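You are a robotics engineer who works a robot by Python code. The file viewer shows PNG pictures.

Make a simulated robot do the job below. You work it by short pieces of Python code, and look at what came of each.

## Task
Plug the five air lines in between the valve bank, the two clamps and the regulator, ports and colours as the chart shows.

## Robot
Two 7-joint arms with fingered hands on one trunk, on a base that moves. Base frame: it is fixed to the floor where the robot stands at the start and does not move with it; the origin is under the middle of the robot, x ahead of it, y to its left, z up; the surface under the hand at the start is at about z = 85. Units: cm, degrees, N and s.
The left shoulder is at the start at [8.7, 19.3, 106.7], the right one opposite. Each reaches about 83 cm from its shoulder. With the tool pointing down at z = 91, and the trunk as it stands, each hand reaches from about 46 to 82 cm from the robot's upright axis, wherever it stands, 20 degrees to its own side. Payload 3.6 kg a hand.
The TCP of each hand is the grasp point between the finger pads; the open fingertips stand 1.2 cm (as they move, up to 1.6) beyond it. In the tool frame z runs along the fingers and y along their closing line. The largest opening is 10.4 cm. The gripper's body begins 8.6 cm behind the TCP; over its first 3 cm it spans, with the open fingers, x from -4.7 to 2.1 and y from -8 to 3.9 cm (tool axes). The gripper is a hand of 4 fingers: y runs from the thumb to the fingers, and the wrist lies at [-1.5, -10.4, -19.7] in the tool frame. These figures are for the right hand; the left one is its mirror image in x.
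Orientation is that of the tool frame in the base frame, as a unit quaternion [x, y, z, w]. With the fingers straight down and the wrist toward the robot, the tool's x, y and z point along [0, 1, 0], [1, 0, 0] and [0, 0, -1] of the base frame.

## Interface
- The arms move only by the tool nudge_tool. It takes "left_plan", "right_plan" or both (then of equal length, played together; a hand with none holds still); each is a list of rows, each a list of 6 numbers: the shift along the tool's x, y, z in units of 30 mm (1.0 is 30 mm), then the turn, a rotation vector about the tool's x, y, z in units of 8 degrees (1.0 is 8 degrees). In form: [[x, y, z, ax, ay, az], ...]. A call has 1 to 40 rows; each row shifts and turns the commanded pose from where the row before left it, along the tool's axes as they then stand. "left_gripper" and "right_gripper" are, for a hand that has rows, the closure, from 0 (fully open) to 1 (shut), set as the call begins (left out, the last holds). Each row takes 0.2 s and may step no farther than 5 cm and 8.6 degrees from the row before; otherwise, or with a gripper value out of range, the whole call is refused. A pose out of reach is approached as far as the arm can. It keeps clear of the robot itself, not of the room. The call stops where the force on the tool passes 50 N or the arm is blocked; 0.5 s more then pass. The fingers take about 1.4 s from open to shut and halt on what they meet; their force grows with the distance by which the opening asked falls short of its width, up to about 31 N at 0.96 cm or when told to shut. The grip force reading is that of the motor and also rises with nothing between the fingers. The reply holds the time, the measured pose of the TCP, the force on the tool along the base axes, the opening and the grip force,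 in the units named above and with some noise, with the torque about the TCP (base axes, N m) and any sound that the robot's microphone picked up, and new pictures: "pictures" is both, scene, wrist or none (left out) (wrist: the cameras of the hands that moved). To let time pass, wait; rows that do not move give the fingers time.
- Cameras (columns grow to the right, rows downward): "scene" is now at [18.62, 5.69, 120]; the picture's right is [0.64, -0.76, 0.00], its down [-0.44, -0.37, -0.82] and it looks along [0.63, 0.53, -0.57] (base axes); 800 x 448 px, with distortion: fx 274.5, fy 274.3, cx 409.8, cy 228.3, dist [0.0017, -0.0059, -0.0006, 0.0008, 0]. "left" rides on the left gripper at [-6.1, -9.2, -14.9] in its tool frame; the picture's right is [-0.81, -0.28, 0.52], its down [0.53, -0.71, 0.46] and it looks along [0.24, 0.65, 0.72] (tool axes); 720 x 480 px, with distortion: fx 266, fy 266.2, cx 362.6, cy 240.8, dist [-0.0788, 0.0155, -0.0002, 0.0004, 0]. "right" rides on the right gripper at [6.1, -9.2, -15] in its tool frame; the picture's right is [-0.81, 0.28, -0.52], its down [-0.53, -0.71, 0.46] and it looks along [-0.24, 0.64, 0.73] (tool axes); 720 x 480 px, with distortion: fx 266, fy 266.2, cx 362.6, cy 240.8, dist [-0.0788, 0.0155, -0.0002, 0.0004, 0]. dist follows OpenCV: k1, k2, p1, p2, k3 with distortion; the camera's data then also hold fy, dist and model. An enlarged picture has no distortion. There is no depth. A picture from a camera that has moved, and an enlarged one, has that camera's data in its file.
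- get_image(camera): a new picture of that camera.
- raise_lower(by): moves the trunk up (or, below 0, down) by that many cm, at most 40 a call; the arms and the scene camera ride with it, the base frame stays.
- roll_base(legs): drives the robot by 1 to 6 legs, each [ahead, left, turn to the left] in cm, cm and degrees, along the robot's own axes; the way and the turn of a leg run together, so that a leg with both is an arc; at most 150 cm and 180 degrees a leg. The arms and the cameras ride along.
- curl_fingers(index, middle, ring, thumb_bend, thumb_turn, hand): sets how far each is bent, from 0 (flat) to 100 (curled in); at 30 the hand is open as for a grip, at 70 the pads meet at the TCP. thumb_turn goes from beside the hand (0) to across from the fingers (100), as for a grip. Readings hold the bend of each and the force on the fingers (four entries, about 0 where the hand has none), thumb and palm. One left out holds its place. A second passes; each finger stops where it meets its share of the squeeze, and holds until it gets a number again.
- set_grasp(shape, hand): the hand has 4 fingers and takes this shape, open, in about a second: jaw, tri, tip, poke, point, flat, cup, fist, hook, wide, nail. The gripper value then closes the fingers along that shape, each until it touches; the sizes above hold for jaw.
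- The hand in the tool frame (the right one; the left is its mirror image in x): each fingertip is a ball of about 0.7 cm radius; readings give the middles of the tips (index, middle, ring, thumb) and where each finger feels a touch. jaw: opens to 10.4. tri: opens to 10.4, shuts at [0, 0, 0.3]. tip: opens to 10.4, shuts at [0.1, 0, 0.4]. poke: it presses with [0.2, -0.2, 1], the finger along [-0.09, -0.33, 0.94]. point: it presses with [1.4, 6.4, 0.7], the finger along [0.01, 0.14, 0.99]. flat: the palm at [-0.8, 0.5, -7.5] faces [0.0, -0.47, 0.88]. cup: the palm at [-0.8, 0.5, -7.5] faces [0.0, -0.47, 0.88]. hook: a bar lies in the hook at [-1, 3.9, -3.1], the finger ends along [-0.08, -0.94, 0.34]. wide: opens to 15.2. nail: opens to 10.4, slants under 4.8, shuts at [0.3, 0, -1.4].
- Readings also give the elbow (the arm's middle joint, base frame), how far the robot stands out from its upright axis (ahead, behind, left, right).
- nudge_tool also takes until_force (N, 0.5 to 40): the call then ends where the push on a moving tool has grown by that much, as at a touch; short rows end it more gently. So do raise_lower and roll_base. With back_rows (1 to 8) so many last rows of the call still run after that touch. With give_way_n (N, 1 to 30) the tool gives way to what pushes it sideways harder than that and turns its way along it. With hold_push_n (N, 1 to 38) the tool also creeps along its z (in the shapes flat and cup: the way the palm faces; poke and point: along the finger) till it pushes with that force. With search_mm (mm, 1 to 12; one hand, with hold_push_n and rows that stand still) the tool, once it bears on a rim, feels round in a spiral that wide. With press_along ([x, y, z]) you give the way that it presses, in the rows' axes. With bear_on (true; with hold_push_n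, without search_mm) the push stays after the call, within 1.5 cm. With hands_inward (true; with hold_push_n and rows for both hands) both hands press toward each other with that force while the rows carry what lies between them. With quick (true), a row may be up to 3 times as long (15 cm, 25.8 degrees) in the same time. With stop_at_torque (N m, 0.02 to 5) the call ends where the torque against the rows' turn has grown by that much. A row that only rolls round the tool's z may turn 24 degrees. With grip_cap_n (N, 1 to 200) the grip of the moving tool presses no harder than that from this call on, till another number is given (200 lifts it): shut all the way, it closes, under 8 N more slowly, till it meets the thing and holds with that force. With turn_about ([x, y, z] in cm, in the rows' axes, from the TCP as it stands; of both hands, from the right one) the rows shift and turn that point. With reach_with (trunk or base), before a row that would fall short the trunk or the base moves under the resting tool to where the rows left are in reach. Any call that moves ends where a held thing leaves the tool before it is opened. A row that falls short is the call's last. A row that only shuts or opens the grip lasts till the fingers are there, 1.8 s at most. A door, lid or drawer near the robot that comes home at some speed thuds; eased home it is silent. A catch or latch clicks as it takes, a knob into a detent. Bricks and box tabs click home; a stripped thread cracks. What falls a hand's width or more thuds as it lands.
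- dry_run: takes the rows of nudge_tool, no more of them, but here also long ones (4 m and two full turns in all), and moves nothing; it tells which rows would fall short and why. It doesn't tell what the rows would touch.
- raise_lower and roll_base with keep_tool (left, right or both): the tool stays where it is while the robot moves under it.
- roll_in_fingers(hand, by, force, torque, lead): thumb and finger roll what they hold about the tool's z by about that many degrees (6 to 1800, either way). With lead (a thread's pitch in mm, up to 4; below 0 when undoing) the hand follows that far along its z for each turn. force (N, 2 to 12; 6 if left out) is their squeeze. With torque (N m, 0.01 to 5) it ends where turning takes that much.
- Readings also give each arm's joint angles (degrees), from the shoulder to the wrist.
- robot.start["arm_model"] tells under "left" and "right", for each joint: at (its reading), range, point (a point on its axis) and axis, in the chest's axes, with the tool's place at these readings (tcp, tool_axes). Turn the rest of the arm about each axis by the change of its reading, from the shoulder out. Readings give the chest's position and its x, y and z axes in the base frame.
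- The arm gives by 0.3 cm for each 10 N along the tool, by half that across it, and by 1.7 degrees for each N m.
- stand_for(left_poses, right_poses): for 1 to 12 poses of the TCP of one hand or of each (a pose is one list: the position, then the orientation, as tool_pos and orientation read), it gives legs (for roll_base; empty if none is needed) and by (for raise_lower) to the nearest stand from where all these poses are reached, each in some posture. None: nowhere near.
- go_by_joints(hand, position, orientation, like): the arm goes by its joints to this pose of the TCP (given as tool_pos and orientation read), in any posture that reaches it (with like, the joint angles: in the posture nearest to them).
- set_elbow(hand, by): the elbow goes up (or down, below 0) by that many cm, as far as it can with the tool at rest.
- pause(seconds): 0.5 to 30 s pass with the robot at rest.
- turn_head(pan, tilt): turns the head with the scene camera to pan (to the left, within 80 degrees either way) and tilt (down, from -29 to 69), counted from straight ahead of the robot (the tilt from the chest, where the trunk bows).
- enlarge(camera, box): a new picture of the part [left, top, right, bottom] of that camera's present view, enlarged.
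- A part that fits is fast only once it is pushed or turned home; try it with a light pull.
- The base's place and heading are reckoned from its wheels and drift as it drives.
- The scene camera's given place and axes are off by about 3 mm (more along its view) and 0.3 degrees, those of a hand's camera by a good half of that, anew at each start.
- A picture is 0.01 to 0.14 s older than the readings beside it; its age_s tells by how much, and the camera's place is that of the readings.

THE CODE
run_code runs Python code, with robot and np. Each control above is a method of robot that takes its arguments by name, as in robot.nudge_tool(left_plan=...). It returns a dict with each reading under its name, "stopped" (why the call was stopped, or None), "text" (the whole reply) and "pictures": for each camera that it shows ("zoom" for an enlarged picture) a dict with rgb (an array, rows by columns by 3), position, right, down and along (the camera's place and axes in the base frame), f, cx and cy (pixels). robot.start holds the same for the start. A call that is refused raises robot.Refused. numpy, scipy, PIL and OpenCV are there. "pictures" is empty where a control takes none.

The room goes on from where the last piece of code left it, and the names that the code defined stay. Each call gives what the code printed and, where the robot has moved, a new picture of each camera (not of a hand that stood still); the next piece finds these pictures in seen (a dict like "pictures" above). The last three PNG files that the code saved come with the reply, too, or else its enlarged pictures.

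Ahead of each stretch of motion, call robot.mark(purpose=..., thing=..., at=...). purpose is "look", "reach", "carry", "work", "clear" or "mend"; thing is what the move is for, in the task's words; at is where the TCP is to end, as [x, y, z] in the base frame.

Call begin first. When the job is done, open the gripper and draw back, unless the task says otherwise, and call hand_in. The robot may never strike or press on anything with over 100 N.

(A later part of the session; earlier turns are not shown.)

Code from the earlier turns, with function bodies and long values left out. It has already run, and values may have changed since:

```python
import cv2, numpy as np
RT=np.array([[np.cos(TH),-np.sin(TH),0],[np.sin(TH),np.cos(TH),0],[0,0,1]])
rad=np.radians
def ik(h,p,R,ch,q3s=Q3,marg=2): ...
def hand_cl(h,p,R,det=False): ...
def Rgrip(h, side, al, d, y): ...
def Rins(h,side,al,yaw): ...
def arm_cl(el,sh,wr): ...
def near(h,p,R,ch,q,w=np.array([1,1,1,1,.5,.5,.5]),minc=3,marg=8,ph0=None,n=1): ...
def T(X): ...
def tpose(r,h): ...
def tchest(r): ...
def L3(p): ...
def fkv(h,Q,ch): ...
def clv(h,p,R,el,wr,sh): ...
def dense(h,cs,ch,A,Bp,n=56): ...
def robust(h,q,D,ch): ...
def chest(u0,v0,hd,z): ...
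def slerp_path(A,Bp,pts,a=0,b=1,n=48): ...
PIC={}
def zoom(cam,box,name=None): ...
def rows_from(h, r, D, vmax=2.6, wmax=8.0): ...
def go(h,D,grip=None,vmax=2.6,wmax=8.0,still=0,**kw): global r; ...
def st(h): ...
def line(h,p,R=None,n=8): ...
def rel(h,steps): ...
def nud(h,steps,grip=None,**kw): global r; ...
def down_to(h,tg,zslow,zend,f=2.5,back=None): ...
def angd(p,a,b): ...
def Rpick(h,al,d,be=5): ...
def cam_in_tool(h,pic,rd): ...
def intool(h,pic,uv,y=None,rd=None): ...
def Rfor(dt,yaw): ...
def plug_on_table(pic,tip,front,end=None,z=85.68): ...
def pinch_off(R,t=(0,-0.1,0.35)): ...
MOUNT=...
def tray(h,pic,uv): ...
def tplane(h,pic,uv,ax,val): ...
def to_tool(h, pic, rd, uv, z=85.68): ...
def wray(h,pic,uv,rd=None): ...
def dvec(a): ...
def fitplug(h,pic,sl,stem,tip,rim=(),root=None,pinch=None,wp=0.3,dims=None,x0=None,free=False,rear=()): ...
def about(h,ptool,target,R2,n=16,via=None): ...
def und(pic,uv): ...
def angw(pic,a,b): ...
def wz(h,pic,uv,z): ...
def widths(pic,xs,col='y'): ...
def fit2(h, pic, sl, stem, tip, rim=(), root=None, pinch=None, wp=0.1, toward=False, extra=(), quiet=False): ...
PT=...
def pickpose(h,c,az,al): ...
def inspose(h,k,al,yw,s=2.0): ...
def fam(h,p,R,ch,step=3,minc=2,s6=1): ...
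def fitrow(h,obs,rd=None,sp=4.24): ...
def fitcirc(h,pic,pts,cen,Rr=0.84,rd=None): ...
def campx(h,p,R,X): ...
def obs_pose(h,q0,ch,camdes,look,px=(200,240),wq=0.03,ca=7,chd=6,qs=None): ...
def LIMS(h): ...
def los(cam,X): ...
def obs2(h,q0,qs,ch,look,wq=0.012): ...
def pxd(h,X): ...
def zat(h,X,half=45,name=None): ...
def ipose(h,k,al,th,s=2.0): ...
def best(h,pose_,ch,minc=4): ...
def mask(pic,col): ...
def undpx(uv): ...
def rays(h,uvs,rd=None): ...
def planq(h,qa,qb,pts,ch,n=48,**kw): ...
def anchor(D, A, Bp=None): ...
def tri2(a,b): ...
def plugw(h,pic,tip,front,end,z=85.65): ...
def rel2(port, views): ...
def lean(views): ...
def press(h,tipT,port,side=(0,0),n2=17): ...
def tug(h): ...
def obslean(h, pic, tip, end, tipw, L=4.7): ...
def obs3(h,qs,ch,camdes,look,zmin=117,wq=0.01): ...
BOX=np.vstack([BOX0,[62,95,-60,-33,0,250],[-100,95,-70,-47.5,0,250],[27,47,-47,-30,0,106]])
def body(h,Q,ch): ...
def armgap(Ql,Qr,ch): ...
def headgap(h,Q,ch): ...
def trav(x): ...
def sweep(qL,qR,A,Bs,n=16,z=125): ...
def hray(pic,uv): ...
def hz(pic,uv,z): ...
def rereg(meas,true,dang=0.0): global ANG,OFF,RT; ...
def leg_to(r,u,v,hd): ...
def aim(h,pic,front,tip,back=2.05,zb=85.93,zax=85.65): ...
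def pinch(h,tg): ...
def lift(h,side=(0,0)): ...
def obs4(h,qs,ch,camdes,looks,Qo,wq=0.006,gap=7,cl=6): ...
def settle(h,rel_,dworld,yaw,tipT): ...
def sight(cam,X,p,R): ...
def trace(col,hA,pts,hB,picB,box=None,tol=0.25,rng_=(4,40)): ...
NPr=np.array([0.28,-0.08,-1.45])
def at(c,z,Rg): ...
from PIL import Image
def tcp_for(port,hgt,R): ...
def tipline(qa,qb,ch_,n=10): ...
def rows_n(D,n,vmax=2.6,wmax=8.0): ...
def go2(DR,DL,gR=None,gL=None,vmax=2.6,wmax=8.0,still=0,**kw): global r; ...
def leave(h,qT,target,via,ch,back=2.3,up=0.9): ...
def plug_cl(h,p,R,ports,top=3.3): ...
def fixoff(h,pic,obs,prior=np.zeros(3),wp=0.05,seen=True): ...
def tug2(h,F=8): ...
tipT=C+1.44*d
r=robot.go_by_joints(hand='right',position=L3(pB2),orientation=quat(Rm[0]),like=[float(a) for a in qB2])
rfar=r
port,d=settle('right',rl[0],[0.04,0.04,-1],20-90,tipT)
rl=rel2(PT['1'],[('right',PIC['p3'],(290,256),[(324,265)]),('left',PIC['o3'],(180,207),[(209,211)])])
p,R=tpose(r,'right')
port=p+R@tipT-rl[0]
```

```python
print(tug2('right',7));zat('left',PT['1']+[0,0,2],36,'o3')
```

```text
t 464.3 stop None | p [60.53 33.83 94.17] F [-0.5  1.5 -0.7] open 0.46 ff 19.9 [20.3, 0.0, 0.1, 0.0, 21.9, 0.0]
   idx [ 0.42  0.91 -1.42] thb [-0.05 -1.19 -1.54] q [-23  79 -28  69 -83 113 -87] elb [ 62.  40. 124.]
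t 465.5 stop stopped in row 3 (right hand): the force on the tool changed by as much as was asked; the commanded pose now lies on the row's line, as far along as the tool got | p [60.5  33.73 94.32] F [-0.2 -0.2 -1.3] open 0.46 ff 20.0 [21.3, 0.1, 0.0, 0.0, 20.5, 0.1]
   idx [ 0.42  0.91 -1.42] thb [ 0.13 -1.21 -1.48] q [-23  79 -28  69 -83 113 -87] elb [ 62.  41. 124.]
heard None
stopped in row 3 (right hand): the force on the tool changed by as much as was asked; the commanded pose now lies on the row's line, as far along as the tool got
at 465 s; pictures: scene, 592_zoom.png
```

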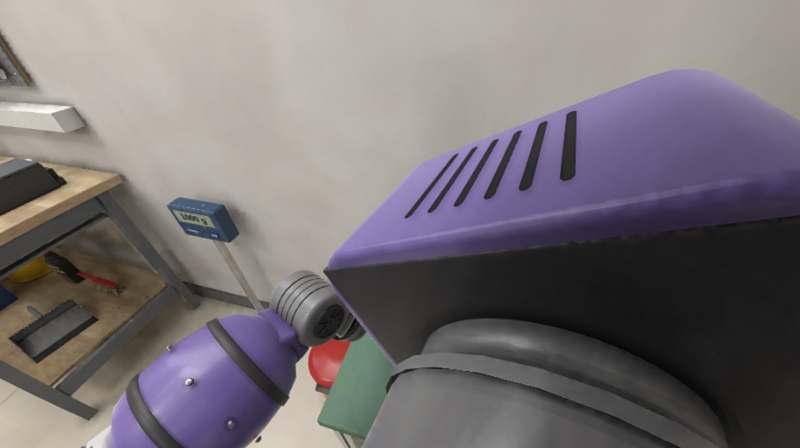

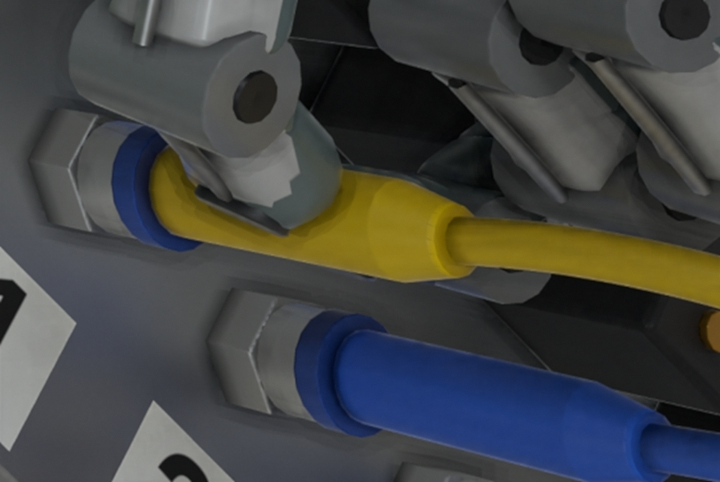

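```python
ch=tchest(r);qR=np.array(r['right_joint angles']);PL=PT['LS']+[-0.3,-0.1,0]
for al in(20,30,40,50):
    for th in(0,15,30,45,60,75):
        R=Rins('right',1,al,th-90);g=PL+[0,0,2.05]-R@np.array([0.3,-0.05,-1.15]);pre=g-R[:,2]*2.8
        o=[near('right',x,R,ch,np.array([-15,95,-35,80,-83,100,-87.]),marg=5) for x in(g,pre)]
        if all(x is not None for x in o):
            a,hd=clv('right',*fkv('right',np.array(o),ch));print(al,th,'arm %.1f hand %.1f'%(a.min(),hd.min()),[np.round(x).astype(int).tolist() for x in o])
```

```text
20 0 arm 8.8 hand 1.4 [[71, 32, 124, 56, 41, 109, -129], [77, 42, 138, 46, 25, 110, -120]]
20 15 arm 8.4 hand 1.4 [[86, 74, -140, 64, -57, 110, -79], [64, 24, 106, 55, 50, 110, -142]]
20 30 arm 6.7 hand 1.4 [[87, 74, -136, 73, -70, 110, -77], [52, 13, 86, 66, 65, 109, -156]]
20 45 arm 5.2 hand 1.7 [[90, 73, -136, 83, -81, 110, -76], [40, 5, 68, 77, 78, 109, -167]]
20 60 arm 4.4 hand 1.8 [[93, 72, -140, 93, -91, 110, -75], [28, 1, 52, 88, -92, -109, 6]]
20 75 arm 4.5 hand 1.8 [[10, 0, 39, 102, -79, -109, 2], [15, 1, 39, 99, -82, -109, 1]]
30 0 arm 10.0 hand 1.6 [[42, 86, -82, 68, -59, 110, -61], [91, 83, -138, 62, -54, 110, -68]]
30 15 arm 12.4 hand 1.6 [[67, 84, -106, 75, -69, 110, -64], [95, 81, -138, 69, -65, 110, -70]]
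30 30 arm 11.0 hand 1.6 [[79, 83, -117, 83, -79, 110, -66], [98, 80, -138, 78, -76, 110, -70]]
30 45 arm 10.5 hand 1.8 [[86, 82, -124, 91, -89, 110, -67], [-60, 122, -2, 87, -64, 88, -76]]
30 60 arm 11.4 hand 1.9 [[-61, 122, 0, 101, -79, 84, -68], [-59, 124, 0, 98, -77, 86, -72]]
30 75 arm 10.5 hand 2.0 [[97, 79, -140, 110, -109, 110, -68], [-59, 125, 2, 108, -89, 87, -67]]
40 0 arm 12.1 hand 1.8 [[-11, 92, -30, 79, -60, 100, -52], [-10, 93, -30, 75, -60, 104, -55]]
40 15 arm 12.6 hand 1.8 [[-8, 89, -27, 85, -74, 106, -53], [-6, 90, -26, 81, -76, 110, -56]]
40 30 arm 11.9 hand 1.9 [[-4, 87, -27, 92, -87, 110, -56], [-43, 107, -4, 89, -69, 94, -63]]
40 45 arm 13.2 hand 1.9 [[-47, 109, -3, 100, -80, 89, -60], [-44, 112, -4, 97, -77, 90, -63]]
40 60 arm 13.3 hand 2.0 [[-48, 112, -3, 108, -91, 87, -59], [-45, 113, -3, 106, -89, 90, -62]]
40 75 arm 13.2 hand 2.1 [[-49, 110, -2, 117, -105, 91, -58], [-46, 113, -2, 116, -101, 92, -60]]
50 0 arm 14.6 hand 2.0 [[-12, 101, -36, 89, -57, 87, -45], [-11, 104, -38, 87, -55, 89, -49]]
50 15 arm 15.4 hand 2.0 [[-12, 100, -32, 94, -70, 90, -46], [-11, 103, -32, 92, -68, 92, -49]]
50 30 arm 14.9 hand 2.0 [[-9, 98, -30, 101, -83, 94, -47], [-9, 101, -28, 99, -81, 96, -51]]
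50 45 arm 14.8 hand 2.0 [[-10, 97, -28, 108, -95, 96, -50], [-8, 99, -27, 107, -92, 98, -53]]
50 60 arm 14.8 hand 2.1 [[-11, 97, -28, 116, -106, 97, -53], [-8, 99, -27, 115, -103, 100, -55]]
50 75 arm 14.6 hand 2.2 [[-10, 97, -32, 123, -118, 98, -56], [-9, 99, -28, 123, -114, 100, -58]]
at 465 s; pictures: none, as the robot has not moved
```

```python
p,R=tpose(r,'right');p1=p-R[:,2]*2.4+[0,0,1.0]
RL_=Rins('right',1,44,8-90);gL=PL+[0,0,2.05]-RL_@np.array([0.3,-0.05,-1.15]);preL=gL-RL_[:,2]*3.0
p2=np.array([68.5,38,99.]);R2_=Rins('right',1,38,12-90)
D=slerp_path(R,R2_,[p,p1,p2],a=0.05,n=24);robust('right',qR,D,ch)
print([round(hand_cl('right',*x),1) for x in D[::3]],[round(plug_cl('right',*x,['2']),1) for x in D[::3]])
robot.mark(purpose='clear',thing='second yellow air line in bank port 1',at=L3(p2))
nud('right',[[0,0,0]]*2,grip=0.8)
go('right',anchor(D,tpose(r,'right'),(p2,R2_)),vmax=2.0)
pl=robot.get_image(camera='left')['pictures']['left'];Image.fromarray(pl['rgb']).save('/tmp/left.png')
```

```text
end [-29 107 -44  73 -51  86 -85] [ 63.  47. 135.] min arm 8.5 hand 0.5 maxerr [0. 0.]
  end [-27 106 -44  73 -52  87 -84] [ 63.  47. 135.] min arm 8.5 hand 0.5 maxerr [0. 0.]
  end [-20 104 -47  73 -56  89 -83] [ 63.  46. 135.] min arm 8.4 hand 0.5 maxerr [0. 0.]
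[np.float64(0.3), np.float64(0.8), np.float64(1.5), np.float64(2.3), np.float64(3.1), np.float64(3.8), np.float64(4.5), np.float64(5.3), np.float64(6.1)] [np.float64(0.7), np.float64(1.8), np.float64(2.8), np.float64(3.9), np.float64(5.1), np.float64(6.3), np.float64(7.5), np.float64(8.7), 9]
t 466.8 stop None | p [60.49 33.74 94.33] F [ 1.2 -0.3  0.3] open 2.17 ff 0.1 [0.1, 0.1, 0.1, 0.0, 0.0, 0.0]
   idx [ 0.16  1.8  -1.32] thb [ 0.15 -1.9  -1.49] q [-23  80 -28  69 -83 113 -87] elb [ 62.  40. 124.]
t 468.9 stop None | p [68.65 38.03 99.  ] F [-0.5  0.6 -0.7] open 2.12 ff 0.1 [0.1, 0.1, 0.1, 0.0, 0.1, 0.0]
   idx [ 0.44  1.76 -1.26] thb [ 0.32 -1.84 -1.47] q [-29 106 -43  72 -51  87 -85] elb [ 64.  47. 135.]
at 469 s; pictures: scene, right, left.png
```

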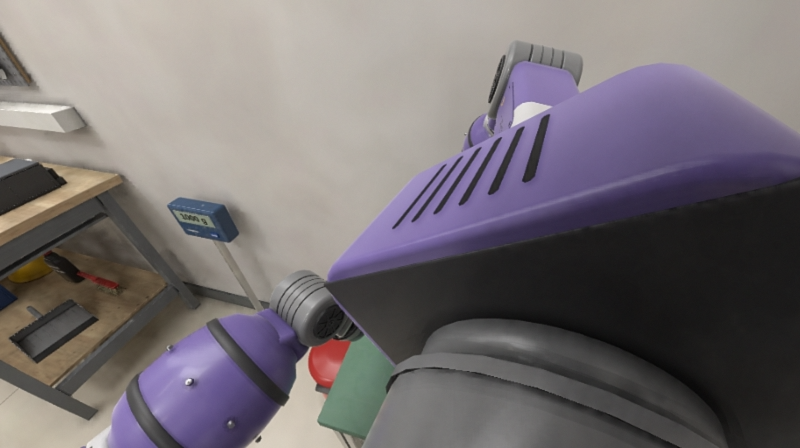

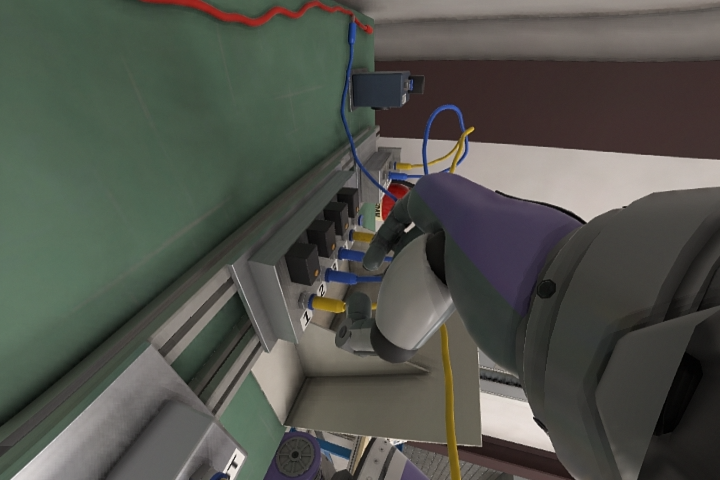

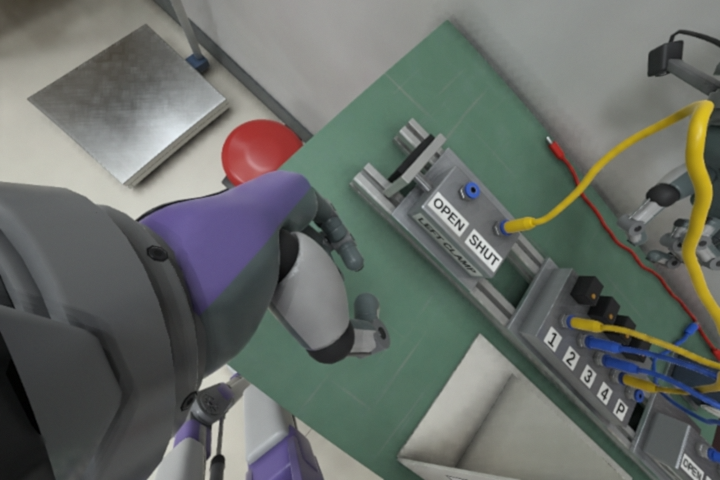

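```python
qR=np.array(r['right_joint angles']);p,R=tpose(r,'right')
qP=near('right',preL,RL_,ch,np.array([-15,98,-33,85,-62,96,-52.]));print(np.round(qP),preL,gL)
D,Q=planq('right',qR,qP,[p,[68,46.5,99.5],preL],ch,chd=2);D=anchor(D,(p,R),(preL,RL_));robust('right',qR,D+[(gL,RL_)],ch)
robot.mark(purpose='mend',thing='yellow air line at the left clamp SHUT port, pull test after the snag',at=L3(gL))
go('right',D,grip=0.78,vmax=2.2,still=1)
zat('left',PT['LS']+[0.5,0,2.0],48,'o3');zoom('right',[270,215,450,375],'p3')
```

```text
[-12.  97. -28.  82. -64. 100. -53.] [63.72 49.86 97.55] [61.58 49.56 95.47]
  end [-39 108 -18  86 -51  85 -57] [ 63.  50. 135.] min arm 9.5 hand 1.9 maxerr [0. 0.]
  end [-33 103 -18  86 -57  89 -54] [ 64.  48. 134.] min arm 9.5 hand 1.9 maxerr [0. 0.]
  end [-44 113 -19  86 -45  80 -61] [ 63.  52. 136.] min arm 9.5 hand 1.9 maxerr [0. 0.]
t 471.1 stop None | p [63.75 49.8  97.52] F [-0.1  0.7  0.5] open 2.29 ff 0.0 [0.0, 0.1, 0.0, 0.0, 0.0, 0.0]
   idx [ 0.3   1.97 -1.33] thb [ 0.3  -1.98 -1.47] q [-33 109 -22  83 -50  88 -61] elb [ 63.  50. 135.]
at 471 s; pictures: scene, right, 599_zoom.png, 600_zoom.png
```

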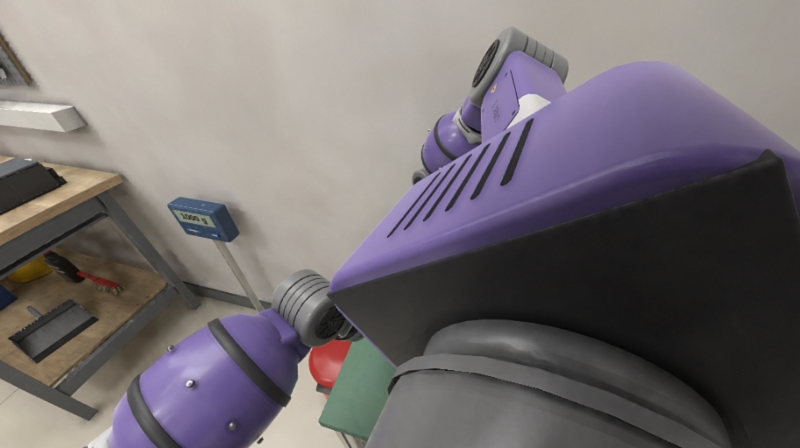

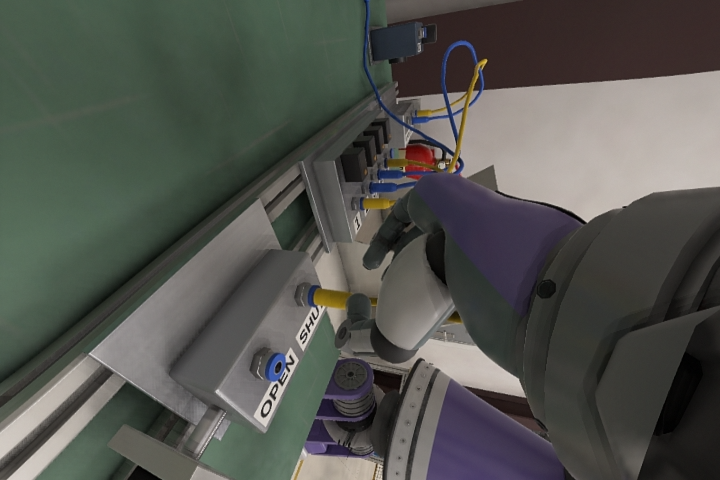

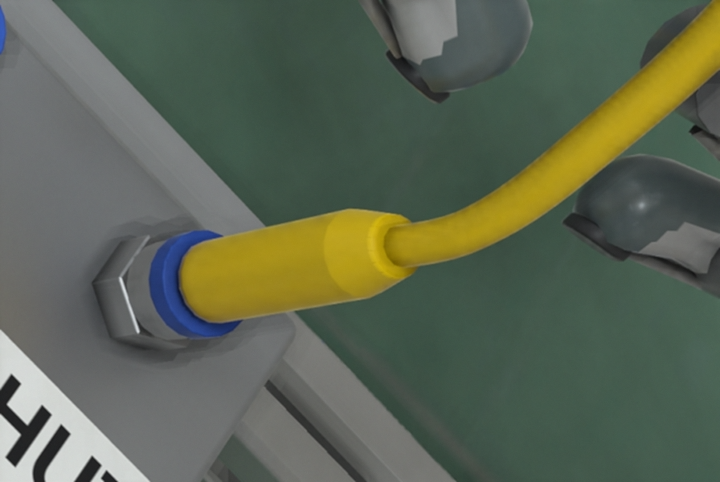

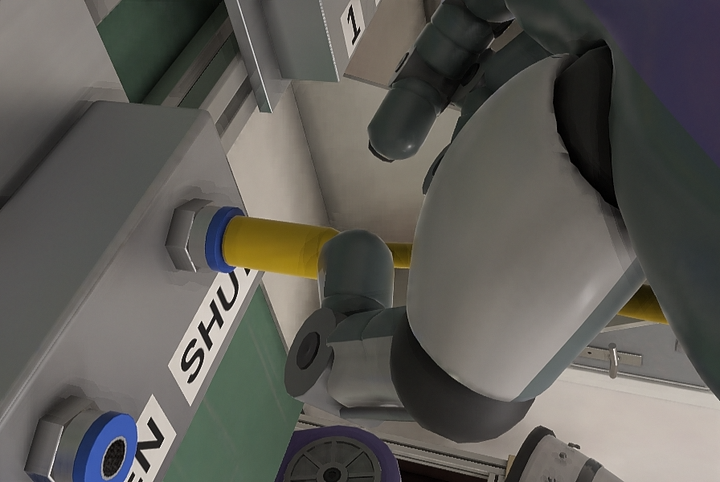

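```python
off=fixoff('right',PIC['p3'],[(PT['LS'],(233,241)),(PT['LO'],(114,457))],prior=np.array([-0.3,-0.1,0]))
p,R=tpose(r,'right')
rl=rel2(PT['LS'],[('right',PIC['p3'],(233,241),[(398,132),(357,264)]),('left',PIC['o3'],(213,283),[(634,211),(470,27)])])
ft=np.array(r['right_fingertips']);print('port by balls',p+R@ft[0]-rl[0]-PT['LS'],p+R@ft[3]-rl[1]-PT['LS'])
gL=PT['LS']+off+[0,0,2.05]-R@np.array([0.3,0.0,-1.1]);print(gL,gL-p,R.T@(gL-p))
```

```text
offset [-0.42  0.11  0.01] rms 0.018
  rel [ 2.41 -2.01  4.17] miss 0.01
  rel [2.21 1.75 4.36] miss 0.03
port by balls [-0.15  0.18  0.07] [-0.38  0.34 -0.03]
[61.49 49.82 95.5 ] [-2.25  0.01 -2.02] [-0.11 -0.33  3.  ]
at 471 s; pictures: none, as the robot has not moved
```

```python
dv=gL+[0.1,0.06,0]-p
nud('right',[dv*0.2,dv*0.35,dv*0.3,dv*0.15,[0,0,0]])
nud('right',[[0,0,0]]*5,grip=1.0,grip_cap_n=20);print(r['right_touch'])
if min(r['right_finger forces'][0],r['right_finger forces'][4])>7:
    f=(np.array(r['right_contact_force'])@RT)[2]
    nud('right',[[0,0,0.12]]*8,until_force=float(np.clip(8+f,6,11)));print('heard',r.get('heard'),r['right_touch'])
zat('left',PT['LS']+[0.5,0,2.0],48,'o3');zoom('right',[280,215,430,315],'p3')
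```

```text
t 472.4 stop None | p [61.62 50.04 95.57] F [2.5 0.3 7.6] open 2.29 ff 0.0 [0.0, 0.1, 0.0, 0.0, 0.0, 0.0]
   idx [ 0.3   1.97 -1.33] thb [ 0.3  -1.98 -1.47] q [-42 108 -15  85 -51  85 -57] elb [ 63.  50. 135.]
t 474.4 stop None | p [61.69 49.86 95.59] F [ 3.1 -1.5  4.2] open 0.7 ff 20.5 [17.7, 0.0, 0.0, 0.0, 18.2, 0.0]
   idx [ 0.34  0.99 -1.38] thb [ 0.26 -1.29 -1.49] q [-42 108 -16  85 -51  85 -57] elb [ 63.  50. 135.]
[[0.33, 0.52, -0.82], None, None, [0.07, -0.78, -1.03]]
t 476.5 stop stopped in row 7 (right hand): the force on the tool changed by as much as was asked; the commanded pose now lies on the row's line, as far along as the tool got | p [61.5  49.82 95.78] F [ 2.2 -2.1  0.5] open 0.4 ff 20.0 [19.9, 0.0, 0.0, 0.0, 19.7, 0.0]
   idx [ 0.45  0.91 -1.25] thb [ 0.57 -1.33 -1.37] q [-40 108 -17  86 -50  85 -57] elb [ 63.  50. 135.]
heard None [[0.47, 0.48, -0.82], None, None, [0.47, -0.79, -0.93]]
at 476 s; pictures: scene, right, 605_zoom.png, 606_zoom.png
```

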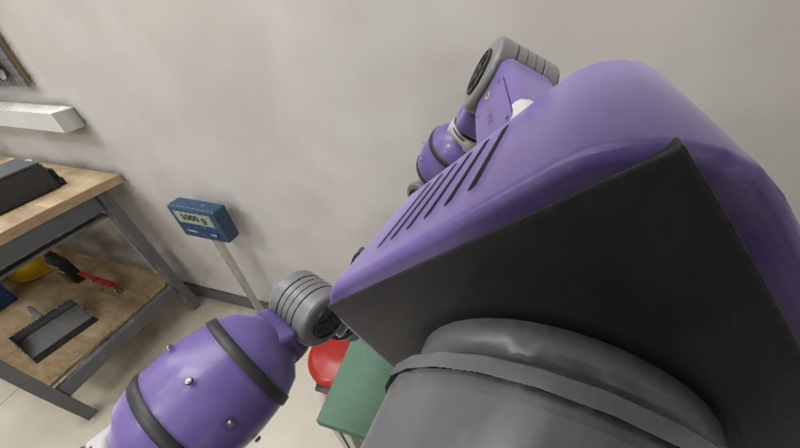

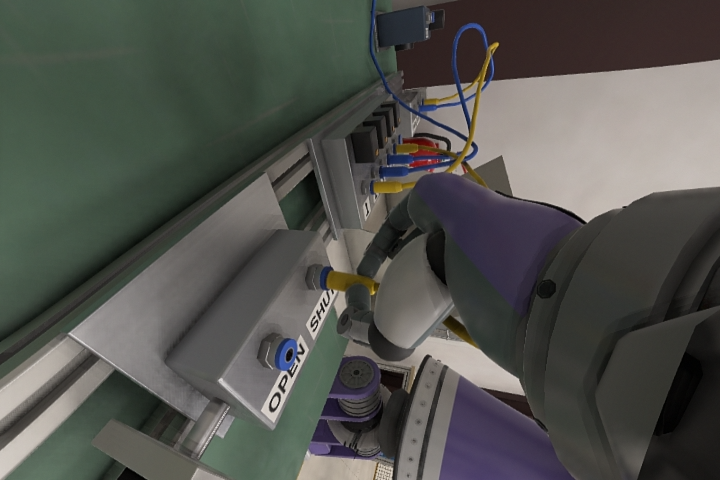

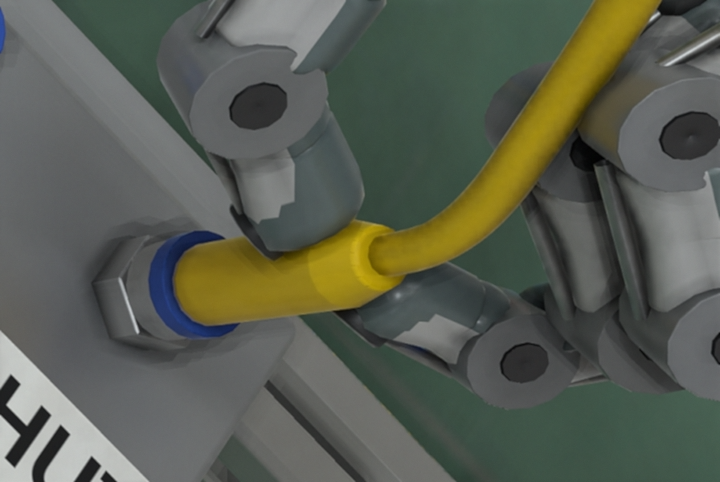

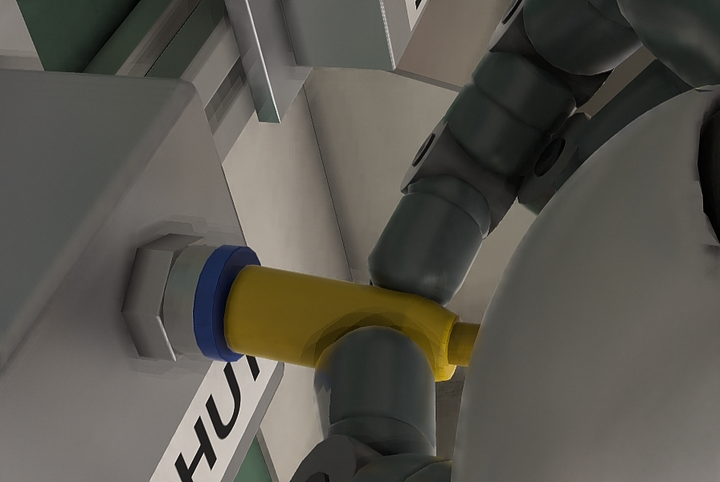

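```python
nud('right',[[0.02,0.02,0.14]]*8,until_force=12);print('heard',r.get('heard'),r['right_touch'])
zat('left',PT['LS']+[0.5,0,2.0],48,'o3');zoom('right',[280,215,430,315],'p3')
```

```text
t 478.1 stop stopped in row 6 (right hand): the force on the tool changed by as much as was asked; the commanded pose now lies on the row's line, as far along as the tool got | p [61.63 49.75 96.01] F [ 3.1 -1.8 -1. ] open 0.29 ff 20.1 [20.2, 0.1, 0.0, 0.0, 19.8, 0.0]
   idx [ 0.39  0.92 -1.21] thb [ 0.52 -1.15 -1.38] q [-39 108 -18  86 -50  85 -57] elb [ 64.  50. 135.]
heard None [[0.47, 0.58, -0.81], None, None, [0.32, -0.85, -0.89]]
at 478 s; pictures: scene, 609_zoom.png, 610_zoom.png
```

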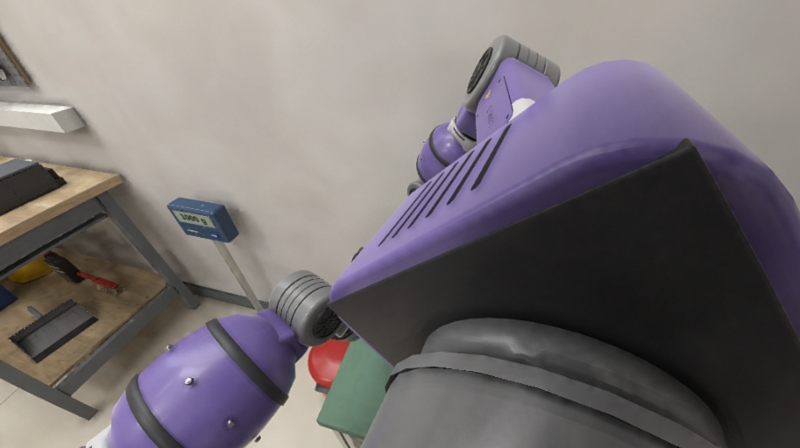

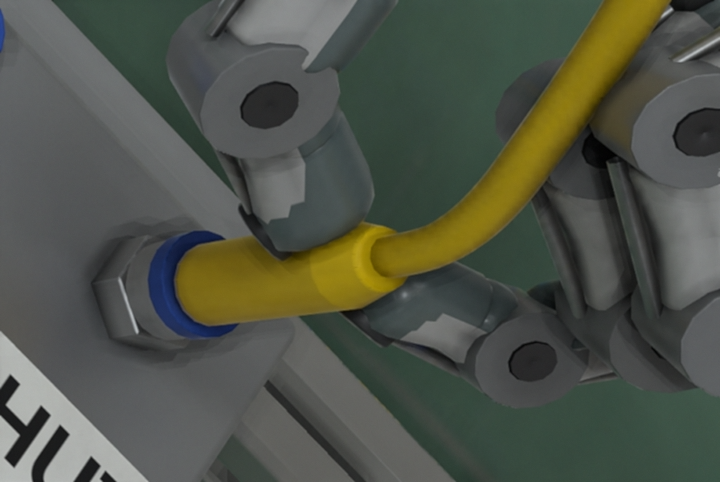

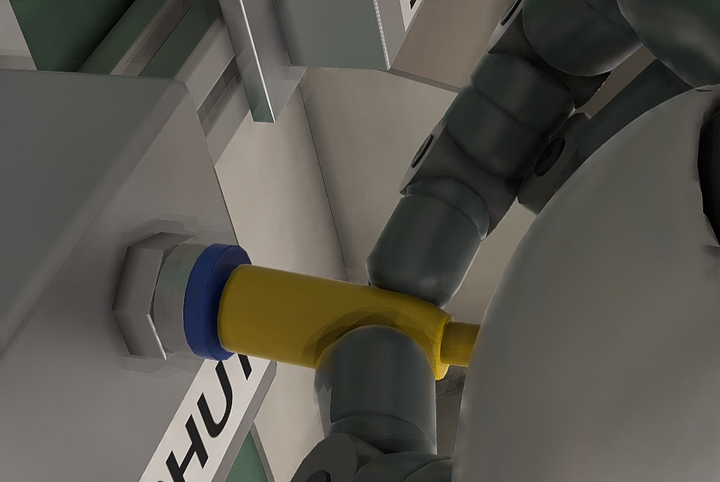

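```python
print(BOX)
def Rpk(az,al=15,be=0):
    dd=np.array([np.cos(rad(az)),np.sin(rad(az)),0]);y=np.array([dd[1],-dd[0],0])*np.cos(rad(be))+np.array([0,0,-np.sin(rad(be))])
    return Rgrip('right',1,al,dd,y)
print(np.abs(Rpk(90,15,3)-Rpick('right',15,[0,1,0],3)).max())
def sols(h,p,R,ch,minc=5,marg=8):
    o=ik(h,p,R,ch,np.arange(-140,141,4.),marg)
    if o is None: return np.zeros((0,7))
    Q,sh,wr=o;c=arm_cl(Q[:,7:],sh,wr);m=(c>minc)&(Q[:,0]<45)&(Q[:,1]>60)&(np.abs(Q[:,5])>15);return Q[m,:7]
for az in(-120,-90,-70,-50,-30,0,30,60,120,150,180):
    R=Rpk(az);out=[]
    for u in(76,80,84):
        pp_=np.array([u,20,85.95])-R@NPr;out.append('u%d cl %.1f'%(u,np.delete(hand_cl('right',pp_,R,True),[10,12]).min()))
    pp_=np.array([79,20,85.95])-R@NPr
    for sv in(25,35,45,55):
        S=sols('right',pp_,R,chest(13.3,sv,79.4,131.2));P_=S[S[:,5]>0];N_=S[S[:,5]<0]
        out.append('s%d +%d -%d'%(sv,len(P_),len(N_))+(' '+str(np.round(P_[np.abs(P_[:,0]+15).argmin()]).astype(int).tolist()) if len(P_) and sv==35 else ''))
    print(az,' | '.join(out))
```

```text
[[  57.1    68.1    14.8    37.     80.     91.4 ]
 [  64.8    68.2    20.3    35.5    80.     93.6 ]
 [  60.7    62.4    16.5    35.1    80.     92.65]
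 [  55.     69.1    -8.5     5.8    80.     88.7 ]
 [  55.     69.1    45.5    60.     80.     88.7 ]
 [  55.     69.     13.8    38.     80.     88.7 ]
 [  66.4    68.9   -13.     66.     80.     88.1 ]
 [  55.5    58.    -13.     66.     80.     88.1 ]
 [  58.     64.7    -7.      4.6    80.     92.8 ]
 [  62.     63.8    -4.8     2.6    80.     94.15]
 [  58.     64.7    46.6    58.2    80.     92.8 ]
 [  62.     63.8    48.8    56.     80.     94.15]
 [  57.     65.5   -12.     -9.3    80.     95.2 ]
 [  57.     65.5    60.8    63.3    80.     95.2 ]
 [  74.8    80.    -12.6    -2.4    80.     95.1 ]
 [  75.5    79.2   -11.8    -8.2    80.     98.8 ]
 [  77.1    78.9    -5.5    -3.7    80.     96.65]
 [  72.8    75.    -11.5    -7.     80.     93.  ]
 [  62.     95.    -60.    -33.      0.    250.  ]
 [-100.     95.    -70.    -47.5     0.    250.  ]
 [  27.     47.    -47.    -30.      0.    106.  ]]
6.114842316355997e-17
-120 u76 cl -0.8 | u80 cl -4.8 | u84 cl -8.8 | s25 +0 -0 | s35 +0 -0 | s45 +0 -0 | s55 +0 -0
-90 u76 cl 1.1 | u80 cl -2.9 | u84 cl -6.9 | s25 +0 -0 | s35 +0 -0 | s45 +0 -0 | s55 +0 -0
-70 u76 cl 1.7 | u80 cl -0.1 | u84 cl -4.1 | s25 +0 -0 | s35 +0 -0 | s45 +0 -0 | s55 +0 -0
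-50 u76 cl 1.2 | u80 cl 1.4 | u84 cl -2.6 | s25 +11 -0 | s35 +28 -0 [-15, 77, -28, 46, -81, 80, -2] | s45 +34 -21 | s55 +0 -0
-30 u76 cl 1.3 | u80 cl 1.7 | u84 cl -0.4 | s25 +20 -0 | s35 +31 -0 [-14, 87, -48, 64, -78, 62, -3] | s45 +29 -24 | s55 +30 -21
0 u76 cl 1.3 | u80 cl 1.7 | u84 cl 1.7 | s25 +27 -0 | s35 +22 -0 [-14, 95, -60, 83, -102, 43, 3] | s45 +23 -0 | s55 +0 -0
30 u76 cl 0.1 | u80 cl 1.7 | u84 cl 1.7 | s25 +21 -0 | s35 +21 -17 [-17, 97, -68, 92, -147, 34, 24] | s45 +0 -23 | s55 +19 -21
60 u76 cl 0.6 | u80 cl 1.7 | u84 cl 1.7 | s25 +0 -9 | s35 +0 -23 | s45 +21 -21 | s55 +21 -21
120 u76 cl 1.7 | u80 cl 1.7 | u84 cl 1.7 | s25 +24 -24 | s35 +23 -23 [-15, 84, -96, 62, 100, 60, 64] | s45 +0 -0 | s55 +0 -0
150 u76 cl 1.7 | u80 cl 1.7 | u84 cl 1.7 | s25 +33 -31 | s35 +0 -0 | s45 +0 -0 | s55 +0 -0
180 u76 cl 1.7 | u80 cl 1.0 | u84 cl -3.0 | s25 +0 -0 | s35 +0 -0 | s45 +0 -0 | s55 +0 -0
at 478 s; pictures: none, as the robot has not moved
```

```python
def wzr(h,pic,uv,z,rd):
    o,w=wray(h,pic,uv,rd);return o+w*(z-o[2])/w[2]
a,b,e=[wzr('right',PIC['far'],uv,85.65,rfar) for uv in((238,70),(230,97),(209,166))];print(a,b,e,np.degrees(np.arctan2(*(a-e)[[1,0]])),np.linalg.norm(a-e))
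print('red',[np.round(wzr('right',PIC['far'],uv,85.3,rfar),1) for uv in((90,2),(135,20),(170,20),(225,52),(250,88),(275,117),(297,131))],wzr('right',PIC['far'],(328,150),85.65,rfar))
print('blue',[np.round(wzr('right',PIC['far'],uv,85.3,rfar),1) for uv in((200,215),(175,280),(140,345),(115,400),(110,470))])
print('reg base',[np.round(wzr('right',PIC['far'],uv,85.,rfar),1) for uv in((180,268),(151,428))],'corner',wzr('right',PIC['far'],(350,112),85,rfar))
dR=(a-e)/np.linalg.norm(a-e);azR=np.degrees(np.arctan2(dR[1],dR[0]));cR=e+dR*1.25;cR[2]=85.95
for al in(15,20,25,30):
  for be in(0,6):
    R=Rpk(azR,al,be);pp_=cR-R@NPr;out=[]
    for sv in(10,18,26,34):
        S=sols('right',pp_,R,chest(13.3,sv,79.4,131.2));P_=S[S[:,5]>0]
        out.append('s%d +%d'%(sv,len(P_))+(' '+str(np.round(P_[np.abs(P_[:,0]+15).argmin()]).astype(int).tolist()) if len(P_) else ''))
    print(al,be,np.round(hand_cl('right',pp_,R,True),1),'\n    ',' | '.join(out))
```

```text
[89.16 -3.78 85.65] [88.05 -3.33 85.65] [85.18 -2.13 85.65] -22.50107643114808 4.310911709962182
red [array([88.8,  8.1, 85.3]), array([89. ,  4.9, 85.3]), array([89.6,  2.2, 85.3]), array([89.7, -3. , 85.3]), array([88.9, -6. , 85.3]), array([88.4, -9.3, 85.3]), array([ 88.3, -12.3,  85.3])] [ 88.03 -16.    85.65]
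blue [array([83.3, -2.6, 85.3]), array([80.5, -0.9, 85.3]), array([77.7,  1.6, 85.3]), array([75.5,  3.3, 85.3]), array([72.6,  3.1, 85.3])]
reg base [array([81. , -1.9, 85. ]), array([74.2, -0.9, 85. ])] corner [ 90.56 -20.17  85.  ]
15 0 [-1.7 -1.   2.1  3.1  4.   3.1  1.1  0.8  3.9  3.2  1.   2.4  0.7  0.8  2.2  1.7  1.9] 
     s10 +18 [7, 73, -44, 35, -98, 74, -24] | s18 +27 [-13, 73, -32, 33, -91, 67, -31] | s26 +0 | s34 +0
15 6 [-1.  -0.3  2.7  3.8  4.5  2.2  0.7  0.6  4.1  3.5  1.4  2.   0.5  0.8  2.1  1.3  1.9] 
     s10 +27 [-16, 74, -16, 44, -102, 71, -21] | s18 +35 [-14, 81, -52, 40, -68, 54, -30] | s26 +0 | s34 +0
20 0 [-0.4  0.4  3.3  4.4  5.   2.9  0.7  0.3  4.3  3.1  0.9  2.4  0.7  0.7  1.9  1.6  1.8] 
     s10 +21 [-2, 73, -32, 42, -106, 74, -15] | s18 +31 [-15, 77, -40, 41, -89, 61, -20] | s26 +16 [-14, 74, -60, 29, -66, 51, -34] | s34 +0
20 6 [0.2 1.1 3.8 5.1 4.3 1.9 0.1 0.1 4.4 3.5 1.3 1.9 0.5 0.6 1.9 1.2 1.7] 
     s10 +27 [-15, 78, -28, 49, -97, 66, -11] | s18 +35 [-16, 83, -52, 47, -73, 49, -19] | s26 +34 [-14, 79, -72, 36, -48, 41, -37] | s34 +0
25 0 [ 0.9  1.8  4.4  5.7  5.2  2.8  0.3 -0.1  4.6  3.   0.9  2.3  0.7  0.6  1.5  1.4  1.6] 
     s10 +21 [-6, 73, -28, 47, -112, 74, -7] | s18 +31 [-15, 79, -44, 46, -91, 58, -10] | s26 +31 [-14, 77, -64, 38, -70, 46, -21] | s34 +0
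25 6 [ 1.5  2.6  5.   6.4  4.2  1.8 -0.3 -0.4  4.1  3.3  1.3  1.9  0.4  0.5  1.5  1.   1.5] 
     s10 +27 [-14, 79, -32, 53, -100, 64, -2] | s18 +35 [-14, 84, -56, 52, -80, 47, -8] | s26 +36 [-15, 81, -72, 43, -58, 36, -23] | s34 +0
30 0 [ 2.1  3.2  5.5  7.   5.2  2.8  0.1 -0.6  4.3  2.8  0.8  2.2  0.7  0.5  1.2  1.2  1.4] 
     s10 +21 [-8, 73, -28, 50, -116, 74, 0] | s18 +31 [-16, 79, -44, 50, -98, 57, 0] | s26 +32 [-15, 78, -64, 43, -79, 44, -9] | s34 +0
30 6 [ 2.8  4.   6.1  7.6  4.3  1.9 -0.6 -0.8  3.8  3.2  1.2  1.8  0.4  0.4  1.2  0.9  1.4] 
     s10 +26 [-14, 79, -32, 56, -106, 64, 6] | s18 +34 [-14, 84, -56, 55, -88, 46, 3] | s26 +37 [-15, 82, -72, 48, -69, 34, -9] | s34 +0
at 478 s; pictures: none, as the robot has not moved
```

```python
ch=tchest(r);qR=np.array(r['right_joint angles']);qL=np.array(r['left_joint angles']);print(r['robot x, y, heading'],T(np.r_[r['robot x, y, heading'][:2],0]),ch[0])
cR=np.array([85.9,-3.6,85.95])
for az in(-22,-12,-5):
  for al in(18,22,26):
    R=Rpk(az,al,0);pp_=cR-R@NPr;S=sols('right',pp_,R,chest(13.3,19,79.4,131.2));P_=S[S[:,5]>0]
    print(az,al,np.round(hand_cl('right',pp_,R,True),1)[[0,1,3,5,6,7,11,13,14,15]],len(P_),np.round(P_[np.abs(P_[:,0]+15).argmin()]).astype(int) if len(P_) else '')
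# left arm: a posture that clears the chart from all stands
ch19=chest(13.3,19,79.4,131.2)
for q in([91.6,-16,-89.8,62,-82.7,61.3,-128.5],[95,-13,-90,50,-88,64,-128],[90,-12,-90,48,-92,66,-125]):
    q=np.array(q,float);p_,R_,el,wr,sh=fkv('left',q[None],ch19);a,hd=clv('left',p_,R_,el,wr,sh);print(q,np.round(p_[0]),np.round(p_[0]+R_[0]@MOUNT['left'][0]),a,hd,[np.round(campx('left',p_[0],R_[0],X)[0]) for X in(PT['P'],PT['REG'] if 'REG' in PT else PT['RO'],PT['1'])])
```

```text
[5.45, 52.85, 89.2] [13.03 50.62  0.  ] [ 12.99  48.89 131.24]
-22 18 [-0.4  0.4  4.4  1.9  0.1  0.1  2.4  0.3  1.5  1.6] 33 [-15  78 -48  40 -79  57 -25]
-22 22 [ 0.6  1.5  5.5  1.7 -0.3 -0.3  2.4  0.2  1.4  1.5] 34 [-14  80 -52  45 -81  54 -16]
-22 26 [ 1.6  2.6  6.5  1.6 -0.7 -0.7  2.3  0.1  1.3  1.4] 34 [-15  81 -52  49 -87  52  -8]
-12 18 [ 1.2  2.2  6.5  1.  -0.2  0.3  2.4  0.7  1.3  1.6] 37 [-15  84 -60  51 -78  45 -23]
-12 22 [ 2.3  3.4  7.7  0.7 -0.7 -0.1  2.4  0.6  1.2  1.5] 36 [-16  85 -60  55 -84  43 -13]
-12 26 [ 3.4  4.6  8.1  0.6 -1.1 -0.5  2.3  0.5  1.1  1.4] 36 [-16  85 -60  58 -92  42  -3]
-5 18 [ 2.4  3.6  7.8  0.3 -0.3  0.5  2.4  1.   1.3  1.6] 37 [-15  86 -64  57 -82  38 -20]
-5 22 [ 3.5  4.8  7.5  0.  -0.8  0.1  2.4  0.9  1.1  1.5] 35 [-16  87 -64  60 -90  36  -9]
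-5 26 [ 4.6  6.1  7.2 -0.1 -1.3 -0.3  2.3  0.8  1.   1.4] 32 [-16  87 -64  63 -99  36   2]
[  91.6  -16.   -89.8   62.   -82.7   61.3 -128.5] [ 49.  45. 108.] [ 46.  47. 127.] [21.17] [5.77] [array([566., 311.]), array([746., 269.]), array([455., 257.])]
[  95.  -13.  -90.   50.  -88.   64. -128.] [ 46.  59. 109.] [ 44.  57. 127.] [28.1] [16.57] [array([767., 446.]), array([1161.,  485.]), array([610., 336.])]
[  90.  -12.  -90.   48.  -92.   66. -125.] [ 44.  60. 104.] [ 43.  59. 123.] [27.61] [14.8] [array([849., 490.]), array([1394.,  604.]), array([673., 347.])]
at 478 s; pictures: none, as the robot has not moved
```

```python
qLt=np.array([91.6,-16,-89.8,62,-82.7,61.3,-128.5]);pl_,Rl_=tpose(r,'left');pO,RO_,*_=fkv('left',qLt[None],ch);pO,RO_=pO[0],RO_[0]
DL,QL=planq('left',qL,qLt,[pl_,(pl_+pO)/2,pO],ch);DL=anchor(DL,(pl_,Rl_));robust('left',qL,DL,ch)
RT_h=Rpk(-12,22,0);pT=np.array([80.5,36,99.]);qT=near('right',pT,RT_h,ch,np.array([-20,105,-55,80,-80,45,-15.]),w=np.array([2,1,1,1,.5,.5,.5]));print(np.round(qT))
DR,Q=leave('right',qT,(pT,RT_h),[[71,47,100.5]],ch,back=3.0,up=0.3);robust('right',qR,DR,ch)
for i in range(0,49,8): print(np.round(Q[i]),np.round(DR[i+4][0],1),'%.1f'%hand_cl('right',*DR[i+4]))
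```

```text
end [  83  -17  -78   62  -96   70 -128] [ 11.  80. 124.] min arm 26.8 hand 8.5 maxerr [0. 0.]
  end [  78  -18  -71   62 -105   75 -129] [ 12.  79. 122.] min arm 26.8 hand 8.5 maxerr [0. 0.]
  end [  83  -17  -78   62  -96   70 -128] [ 11.  80. 124.] min arm 26.8 hand 8.5 maxerr [0. 0.]
[-22. 122. -63.  97. -75.  37.   2.]
  end [-31 124 -61  97 -67  31  -2] [ 61.  53. 142.] min arm 14.3 hand 3.0 maxerr [0. 0.]
  end [-27 123 -62  97 -71  33   0] [ 61.  52. 142.] min arm 14.3 hand 3.0 maxerr [0. 0.]
  end [-37 126 -60  97 -61  27  -6] [ 61.  55. 142.] min arm 14.3 hand 3.0 maxerr [0. 0.]
[-35. 110. -22.  83. -49.  89. -61.] [63.8 50.  98.4] 5.0
[-31. 117. -29.  86. -53.  83. -51.] [67.4 48.9 99.7] 7.3
[-28. 121. -35.  90. -56.  76. -41.] [ 70.6  47.3 100.5] 9.7
[-26. 123. -42.  93. -60.  67. -30.] [ 73.4  45.2 100.5] 9.0
[-24. 124. -48.  96. -65.  58. -20.] [ 76.1  42.6 100.3] 8.4
[-23. 123. -56.  97. -70.  48.  -9.] [78.5 39.5 99.9] 8.1
[-22. 122. -63.  97. -75.  37.   2.] [80.5 36.  99. ] 7.9
at 478 s; pictures: none, as the robot has not moved
```

```python
robot.mark(purpose='clear',thing='yellow air line at the left clamp SHUT port',at=L3(pT))
nud('right',[[0,0,0]]*2,grip=0.79)
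go2(anchor(DR,tpose(r,'right'),(pT,RT_h)),DL,vmax=2.3)
```

```text
t 479.6 stop None | p [61.65 49.99 96.2 ] F [2.9 1.6 4.5] open 2.25 ff 0.1 [0.1, 0.0, 0.0, 0.1, 0.1, 0.0]
   idx [ 0.31  1.81 -1.3 ] thb [ 0.23 -1.95 -1.51] q [-39 109 -18  86 -50  86 -57] elb [ 63.  50. 136.]
t 483.0 stop None | p [80.33 36.06 98.79] F [-0.4 -0.2 -0.6] open 2.21 ff 0.1 [0.0, 0.0, 0.0, 0.1, 0.0, 0.0]
   idx [ 0.31  1.81 -1.3 ] thb [ 0.23 -1.95 -1.51] q [-30 124 -61  97 -68  31  -1] elb [ 61.  52. 142.]
t 483.0 stop None | p [ 49.17  76.37 108.43] F [ 0.7 -0.7 -0.4] open 2.08 ff 0.0 [0.1, 0.0, 0.1, 0.0, 0.1, 0.0]
   idx [-0.32  1.72 -1.41] thb [-0.21 -1.81 -1.54] q [  89  -16  -86   62  -88   64 -128] elb [ 11.  81. 127.]
at 483 s; pictures: scene, right, left
```

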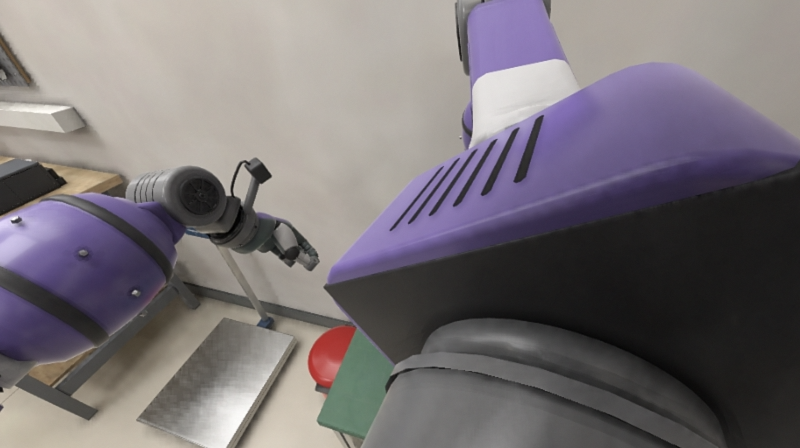

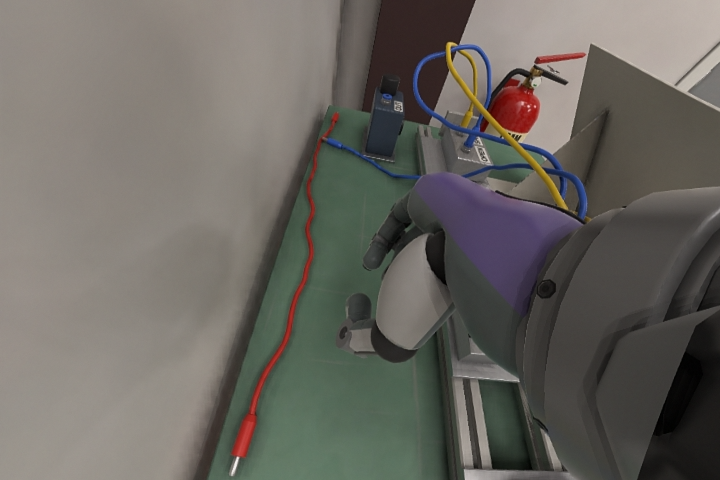

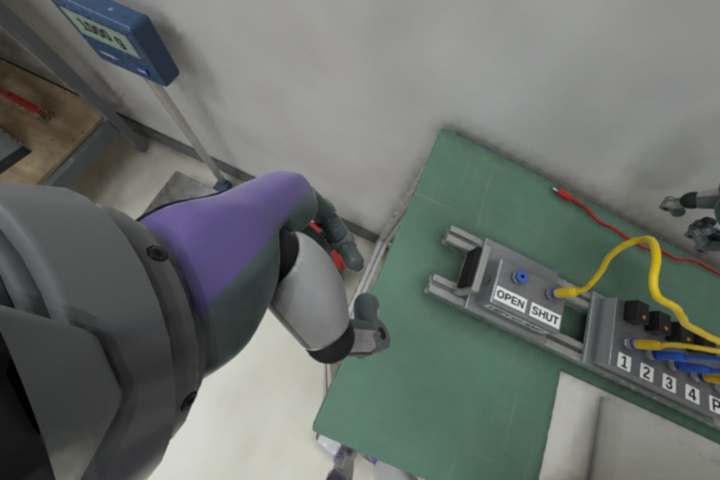

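```python
zoom('right',[290,60,440,190],'far2');zoom('right',[270,0,420,130],'wall');rfar2=r
pts=[(334,122),(325,138),(318,150),(313,175),(309,190),(313,208),(308,228),(311,255),(305,280),(295,300),(289,330),(280,352),(266,372),(257,395),(252,412)]
o,W=rays('right',pts);REDP=np.array([o+w*(85.3-o[2])/w[2] for w in W]);print(np.round(REDP,1))
o,W=rays('right',[(210,475),(240,370),(290,215),(329,106)]);print(np.round([o+w*(85-o[2])/w[2] for w in W],1))
```

```text
[[ 88.  -12.7  85.3]
 [ 88.7  -5.3  85.3]
 [ 89.3  -0.5  85.3]
 [ 88.7   7.4  85.3]
 [ 88.6  11.4  85.3]
 [ 87.1  15.4  85.3]
 [ 87.1  19.6  85.3]
 [ 85.7  24.2  85.3]
 [ 85.7  28.1  85.3]
 [ 86.3  31.   85.3]
 [ 86.2  34.7  85.3]
 [ 86.5  37.1  85.3]
 [ 87.4  39.3  85.3]
 [ 87.7  41.4  85.3]
 [ 87.7  42.9  85.3]]
[[ 89.8  47.8  85. ]
 [ 90.   39.4  85. ]
 [ 90.2  17.4  85. ]
 [ 90.4 -20.8  85. ]]
at 483 s; pictures: 615_zoom.png, 616_zoom.png
```

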